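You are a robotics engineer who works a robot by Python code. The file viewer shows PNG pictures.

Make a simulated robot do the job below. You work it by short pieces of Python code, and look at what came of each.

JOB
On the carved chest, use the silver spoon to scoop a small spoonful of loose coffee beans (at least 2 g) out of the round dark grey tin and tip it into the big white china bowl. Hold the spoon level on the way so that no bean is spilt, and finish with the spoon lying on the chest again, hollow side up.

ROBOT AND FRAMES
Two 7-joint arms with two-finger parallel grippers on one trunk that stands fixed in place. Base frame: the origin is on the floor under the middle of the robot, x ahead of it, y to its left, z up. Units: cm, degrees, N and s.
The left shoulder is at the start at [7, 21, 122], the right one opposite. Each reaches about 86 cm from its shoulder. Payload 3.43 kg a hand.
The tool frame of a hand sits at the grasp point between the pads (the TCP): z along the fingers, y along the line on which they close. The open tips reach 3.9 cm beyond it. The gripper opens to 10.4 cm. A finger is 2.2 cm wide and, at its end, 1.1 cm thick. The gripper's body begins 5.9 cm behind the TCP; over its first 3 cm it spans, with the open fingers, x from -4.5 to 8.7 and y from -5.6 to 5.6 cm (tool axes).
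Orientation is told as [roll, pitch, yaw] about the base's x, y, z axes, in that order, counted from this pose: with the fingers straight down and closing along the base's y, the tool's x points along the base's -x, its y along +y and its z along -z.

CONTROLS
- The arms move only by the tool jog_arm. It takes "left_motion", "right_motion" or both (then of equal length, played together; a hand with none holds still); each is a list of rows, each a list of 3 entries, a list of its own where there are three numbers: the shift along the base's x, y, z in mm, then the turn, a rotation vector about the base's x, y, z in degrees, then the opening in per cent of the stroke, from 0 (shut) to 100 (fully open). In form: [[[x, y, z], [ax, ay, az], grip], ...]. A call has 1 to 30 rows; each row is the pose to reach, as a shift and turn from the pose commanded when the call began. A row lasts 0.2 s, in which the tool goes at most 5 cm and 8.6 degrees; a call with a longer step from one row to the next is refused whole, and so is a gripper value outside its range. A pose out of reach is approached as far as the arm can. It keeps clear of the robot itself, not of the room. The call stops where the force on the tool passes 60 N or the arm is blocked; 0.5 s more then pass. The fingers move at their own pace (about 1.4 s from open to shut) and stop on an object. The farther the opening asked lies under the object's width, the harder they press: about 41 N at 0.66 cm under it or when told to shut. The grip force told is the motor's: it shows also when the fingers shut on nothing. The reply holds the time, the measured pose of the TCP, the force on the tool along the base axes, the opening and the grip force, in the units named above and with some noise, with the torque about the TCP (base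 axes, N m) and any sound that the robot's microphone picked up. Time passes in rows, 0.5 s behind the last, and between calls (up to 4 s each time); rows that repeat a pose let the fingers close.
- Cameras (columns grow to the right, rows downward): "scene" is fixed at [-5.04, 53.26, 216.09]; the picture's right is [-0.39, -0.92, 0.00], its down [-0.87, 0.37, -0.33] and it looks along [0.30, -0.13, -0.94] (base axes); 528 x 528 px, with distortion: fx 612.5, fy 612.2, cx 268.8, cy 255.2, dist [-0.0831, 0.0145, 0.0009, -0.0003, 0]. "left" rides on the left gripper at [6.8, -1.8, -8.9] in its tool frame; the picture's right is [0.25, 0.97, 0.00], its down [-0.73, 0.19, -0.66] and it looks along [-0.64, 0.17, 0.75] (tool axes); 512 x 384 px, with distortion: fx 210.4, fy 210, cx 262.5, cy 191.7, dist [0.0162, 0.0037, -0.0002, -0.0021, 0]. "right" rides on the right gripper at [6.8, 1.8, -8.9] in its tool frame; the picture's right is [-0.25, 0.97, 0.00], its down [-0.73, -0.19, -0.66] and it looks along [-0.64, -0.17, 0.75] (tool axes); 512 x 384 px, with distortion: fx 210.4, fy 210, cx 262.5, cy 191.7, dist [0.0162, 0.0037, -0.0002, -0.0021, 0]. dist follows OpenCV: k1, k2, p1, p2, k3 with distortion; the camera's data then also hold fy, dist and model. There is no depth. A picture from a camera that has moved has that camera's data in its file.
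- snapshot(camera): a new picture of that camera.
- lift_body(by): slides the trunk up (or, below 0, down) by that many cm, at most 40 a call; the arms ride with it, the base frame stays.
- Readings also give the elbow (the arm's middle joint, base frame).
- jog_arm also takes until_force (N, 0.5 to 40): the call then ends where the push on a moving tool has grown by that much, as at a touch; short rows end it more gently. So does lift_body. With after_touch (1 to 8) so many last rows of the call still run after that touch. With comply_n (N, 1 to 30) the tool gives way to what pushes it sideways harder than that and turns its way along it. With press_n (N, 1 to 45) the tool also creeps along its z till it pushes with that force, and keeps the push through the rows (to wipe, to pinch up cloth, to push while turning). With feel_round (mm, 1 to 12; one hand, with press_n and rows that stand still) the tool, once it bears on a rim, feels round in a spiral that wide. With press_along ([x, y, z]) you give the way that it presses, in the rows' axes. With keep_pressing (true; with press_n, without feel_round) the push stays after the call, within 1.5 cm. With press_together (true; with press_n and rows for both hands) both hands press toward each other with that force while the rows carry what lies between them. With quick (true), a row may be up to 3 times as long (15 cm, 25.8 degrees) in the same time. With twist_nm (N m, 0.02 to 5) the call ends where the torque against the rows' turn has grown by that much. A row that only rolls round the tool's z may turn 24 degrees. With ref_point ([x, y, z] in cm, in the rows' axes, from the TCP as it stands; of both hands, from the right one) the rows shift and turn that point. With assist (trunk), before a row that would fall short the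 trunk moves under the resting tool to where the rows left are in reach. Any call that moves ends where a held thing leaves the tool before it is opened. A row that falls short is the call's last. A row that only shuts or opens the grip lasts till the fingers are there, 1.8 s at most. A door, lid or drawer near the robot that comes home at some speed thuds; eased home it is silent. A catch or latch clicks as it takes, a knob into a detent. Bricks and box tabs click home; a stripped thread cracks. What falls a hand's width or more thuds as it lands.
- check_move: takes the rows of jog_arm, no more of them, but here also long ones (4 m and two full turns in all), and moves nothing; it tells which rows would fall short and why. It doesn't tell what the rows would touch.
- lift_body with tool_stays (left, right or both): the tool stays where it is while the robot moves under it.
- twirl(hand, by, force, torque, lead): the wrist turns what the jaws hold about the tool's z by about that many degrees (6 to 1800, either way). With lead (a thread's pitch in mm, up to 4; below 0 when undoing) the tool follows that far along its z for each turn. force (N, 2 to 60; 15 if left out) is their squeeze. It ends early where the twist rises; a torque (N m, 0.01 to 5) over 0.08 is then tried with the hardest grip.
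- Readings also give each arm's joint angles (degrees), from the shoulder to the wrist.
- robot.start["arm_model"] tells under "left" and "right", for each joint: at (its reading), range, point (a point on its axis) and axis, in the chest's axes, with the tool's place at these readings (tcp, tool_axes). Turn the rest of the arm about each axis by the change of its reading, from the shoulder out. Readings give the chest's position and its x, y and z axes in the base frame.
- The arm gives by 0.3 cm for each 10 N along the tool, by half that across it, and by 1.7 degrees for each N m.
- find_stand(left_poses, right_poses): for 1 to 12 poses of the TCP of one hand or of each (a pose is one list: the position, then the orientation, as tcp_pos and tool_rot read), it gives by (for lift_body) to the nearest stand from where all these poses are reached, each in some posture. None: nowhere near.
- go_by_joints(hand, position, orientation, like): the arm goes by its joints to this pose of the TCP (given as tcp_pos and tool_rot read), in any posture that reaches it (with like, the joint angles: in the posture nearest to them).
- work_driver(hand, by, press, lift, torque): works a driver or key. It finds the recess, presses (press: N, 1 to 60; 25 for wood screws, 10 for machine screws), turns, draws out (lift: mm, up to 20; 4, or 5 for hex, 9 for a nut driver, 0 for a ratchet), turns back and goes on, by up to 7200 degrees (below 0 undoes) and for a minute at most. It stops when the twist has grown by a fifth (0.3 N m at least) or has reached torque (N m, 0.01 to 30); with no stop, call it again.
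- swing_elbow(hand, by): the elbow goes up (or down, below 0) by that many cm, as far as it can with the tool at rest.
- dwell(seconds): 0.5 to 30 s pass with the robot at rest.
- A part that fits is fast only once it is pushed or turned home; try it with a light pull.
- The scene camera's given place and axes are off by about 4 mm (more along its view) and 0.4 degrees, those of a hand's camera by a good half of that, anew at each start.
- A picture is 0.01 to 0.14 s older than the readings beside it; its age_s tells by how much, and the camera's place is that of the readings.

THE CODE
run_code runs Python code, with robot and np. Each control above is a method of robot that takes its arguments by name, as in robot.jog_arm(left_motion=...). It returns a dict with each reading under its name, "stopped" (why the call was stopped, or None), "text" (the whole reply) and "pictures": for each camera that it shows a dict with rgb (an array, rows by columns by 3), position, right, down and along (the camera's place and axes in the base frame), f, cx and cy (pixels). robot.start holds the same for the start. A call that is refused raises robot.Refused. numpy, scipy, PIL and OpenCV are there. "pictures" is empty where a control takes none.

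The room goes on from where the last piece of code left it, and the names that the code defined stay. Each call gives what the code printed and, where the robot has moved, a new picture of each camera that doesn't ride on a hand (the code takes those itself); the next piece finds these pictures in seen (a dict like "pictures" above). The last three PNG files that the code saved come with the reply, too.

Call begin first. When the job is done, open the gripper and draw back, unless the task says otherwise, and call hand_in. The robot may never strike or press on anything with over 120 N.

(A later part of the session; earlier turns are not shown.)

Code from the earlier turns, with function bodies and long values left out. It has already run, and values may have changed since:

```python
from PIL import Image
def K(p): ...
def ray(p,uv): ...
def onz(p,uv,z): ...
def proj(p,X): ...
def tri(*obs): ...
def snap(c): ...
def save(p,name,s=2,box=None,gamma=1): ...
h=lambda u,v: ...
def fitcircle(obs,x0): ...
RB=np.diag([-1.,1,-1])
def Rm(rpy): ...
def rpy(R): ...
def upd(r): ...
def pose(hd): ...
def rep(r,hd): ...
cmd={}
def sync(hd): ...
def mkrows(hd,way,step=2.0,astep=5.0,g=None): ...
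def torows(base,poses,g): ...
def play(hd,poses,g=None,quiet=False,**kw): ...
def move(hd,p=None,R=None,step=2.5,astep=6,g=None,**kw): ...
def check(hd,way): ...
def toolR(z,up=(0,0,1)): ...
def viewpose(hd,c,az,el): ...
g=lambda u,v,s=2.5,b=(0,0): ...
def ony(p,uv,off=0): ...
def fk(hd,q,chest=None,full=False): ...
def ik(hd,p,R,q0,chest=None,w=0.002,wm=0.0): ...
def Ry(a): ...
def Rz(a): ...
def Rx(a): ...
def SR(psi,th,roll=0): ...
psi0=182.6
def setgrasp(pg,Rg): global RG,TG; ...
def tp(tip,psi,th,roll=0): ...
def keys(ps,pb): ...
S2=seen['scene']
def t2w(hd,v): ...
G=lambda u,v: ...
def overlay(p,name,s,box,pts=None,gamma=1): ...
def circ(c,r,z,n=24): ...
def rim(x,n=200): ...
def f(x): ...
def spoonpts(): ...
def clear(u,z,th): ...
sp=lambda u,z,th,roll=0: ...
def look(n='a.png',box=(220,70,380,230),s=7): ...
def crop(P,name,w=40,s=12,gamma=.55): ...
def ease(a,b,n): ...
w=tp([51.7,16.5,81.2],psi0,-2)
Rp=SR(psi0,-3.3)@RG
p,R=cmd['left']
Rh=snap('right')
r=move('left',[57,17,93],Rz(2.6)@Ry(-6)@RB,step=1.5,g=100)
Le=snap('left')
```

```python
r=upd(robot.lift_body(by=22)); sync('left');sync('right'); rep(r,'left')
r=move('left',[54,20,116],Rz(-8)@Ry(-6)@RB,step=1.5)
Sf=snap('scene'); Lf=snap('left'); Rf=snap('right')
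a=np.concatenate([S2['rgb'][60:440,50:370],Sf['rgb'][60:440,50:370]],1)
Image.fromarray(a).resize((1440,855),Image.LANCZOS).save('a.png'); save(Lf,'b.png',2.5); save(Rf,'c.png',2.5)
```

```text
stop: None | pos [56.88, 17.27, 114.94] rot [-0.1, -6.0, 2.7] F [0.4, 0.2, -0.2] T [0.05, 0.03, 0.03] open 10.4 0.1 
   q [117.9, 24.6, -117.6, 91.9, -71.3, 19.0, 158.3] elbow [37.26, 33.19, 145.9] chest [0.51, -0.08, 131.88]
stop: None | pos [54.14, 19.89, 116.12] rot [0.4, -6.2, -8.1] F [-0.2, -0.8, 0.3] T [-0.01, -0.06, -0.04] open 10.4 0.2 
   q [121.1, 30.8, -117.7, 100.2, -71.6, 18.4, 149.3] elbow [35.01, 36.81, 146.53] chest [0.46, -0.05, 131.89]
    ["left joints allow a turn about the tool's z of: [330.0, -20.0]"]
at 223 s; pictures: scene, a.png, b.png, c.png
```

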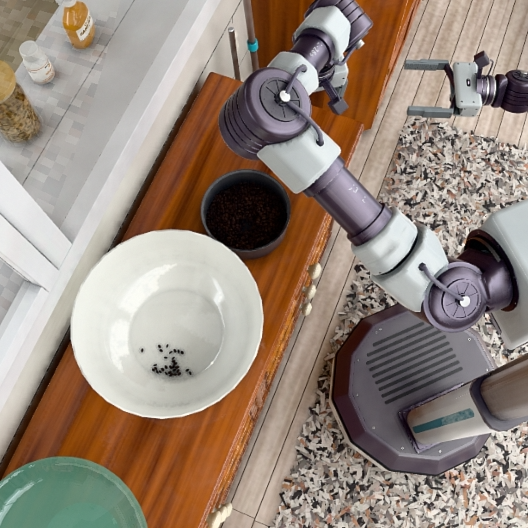

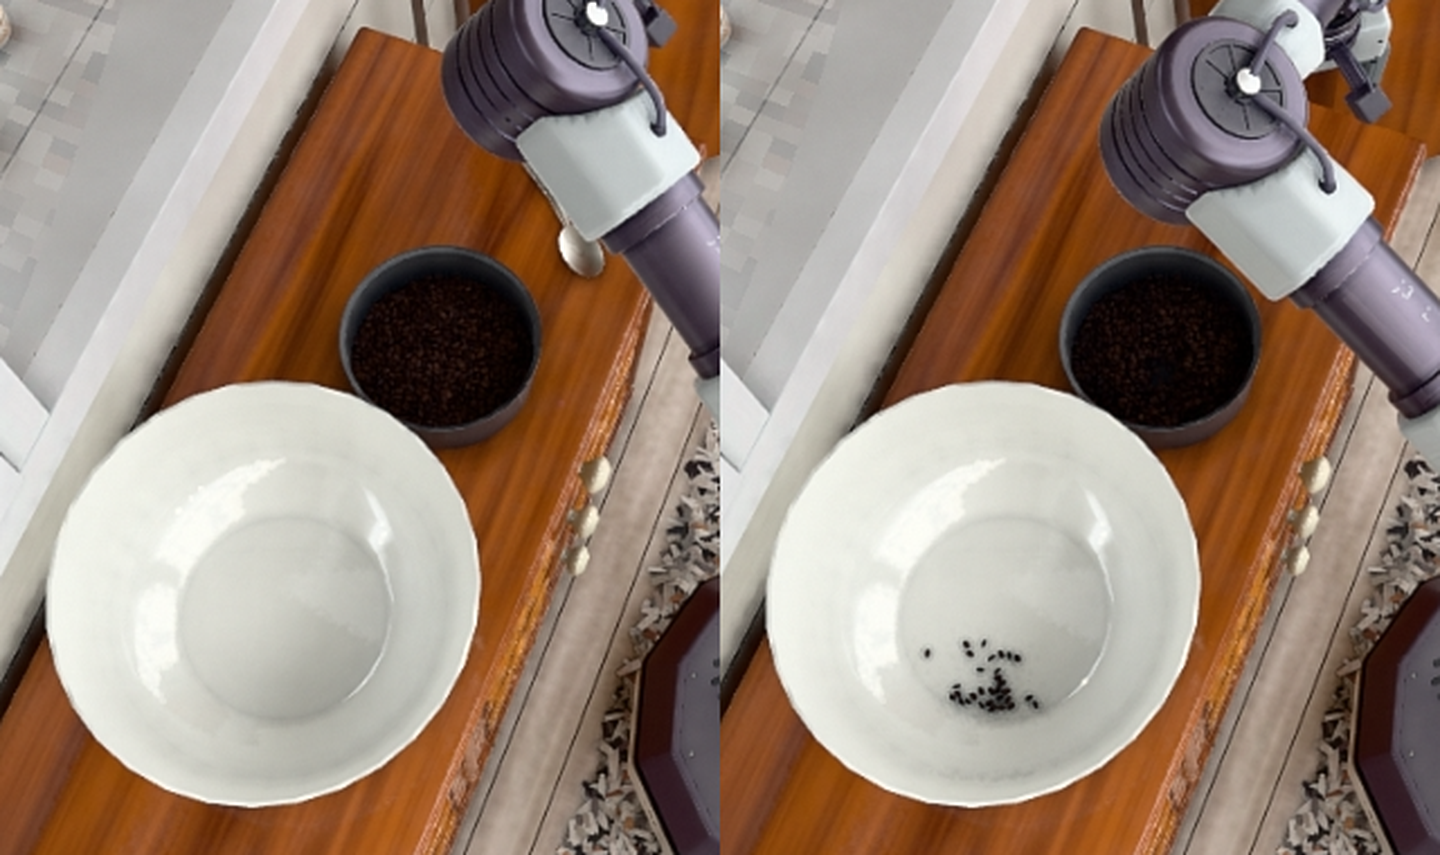

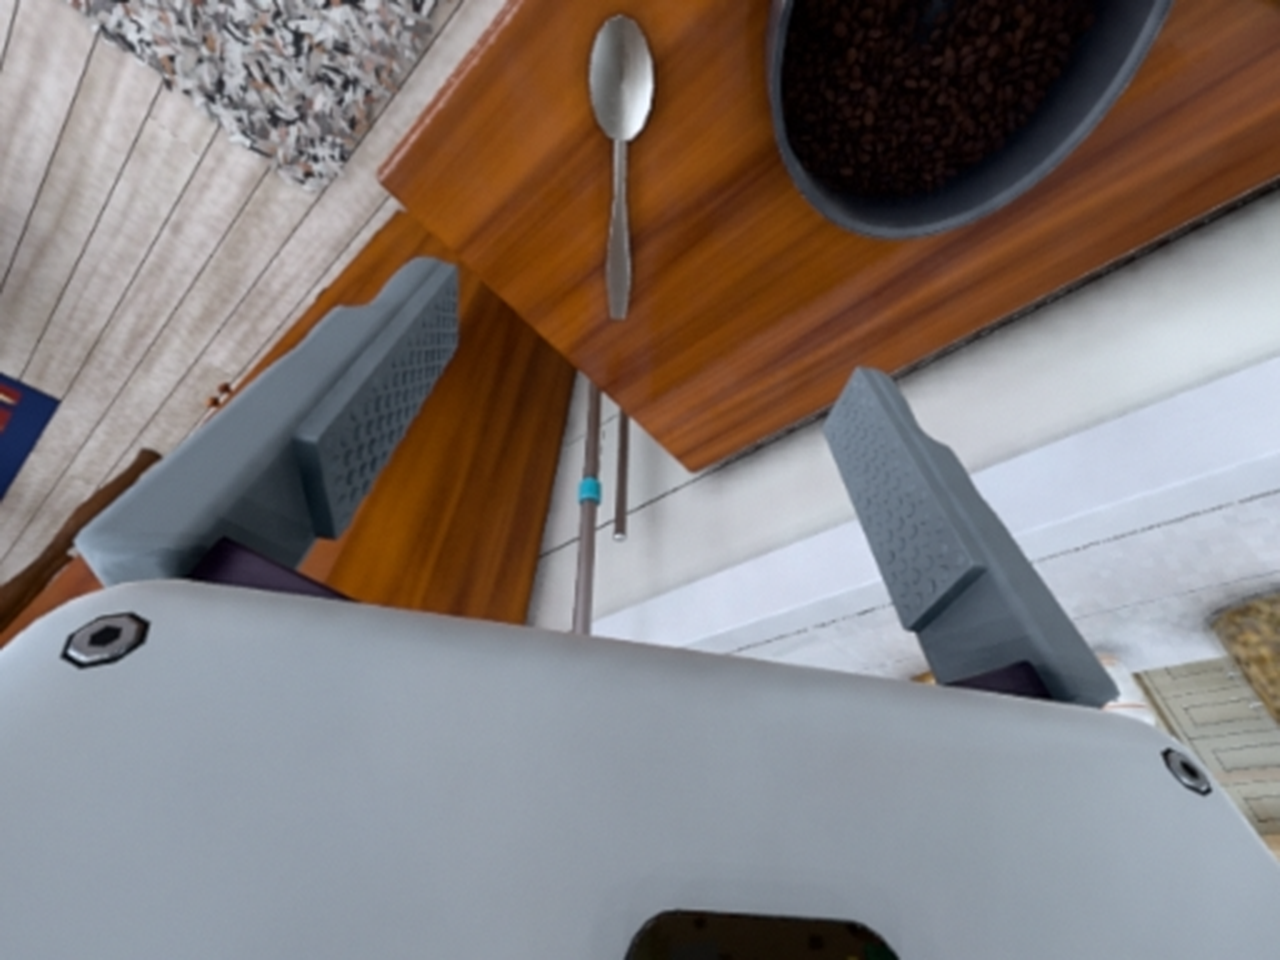

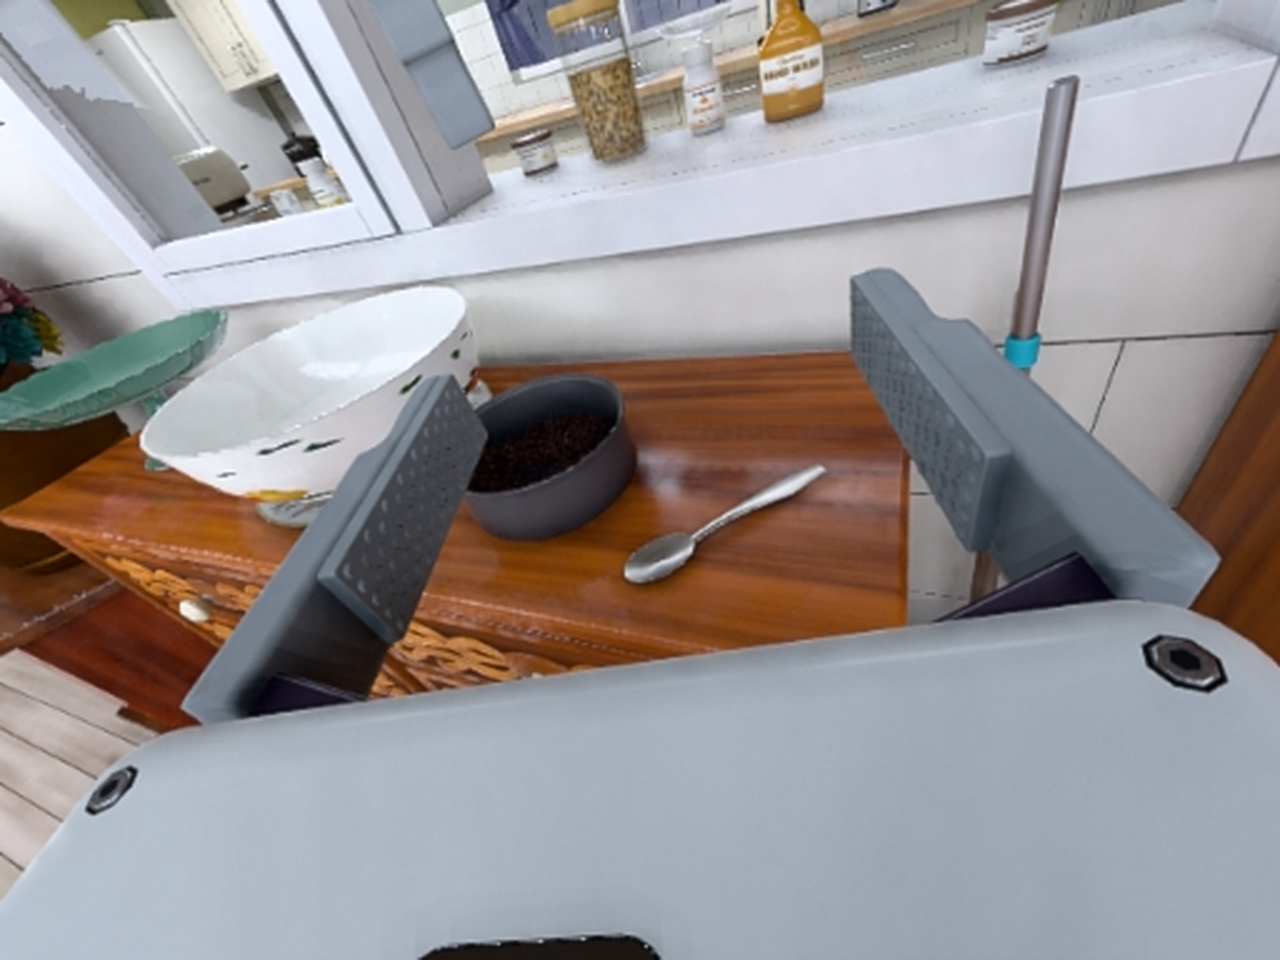

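Request:
hand_in()

```text
Handed in.
```

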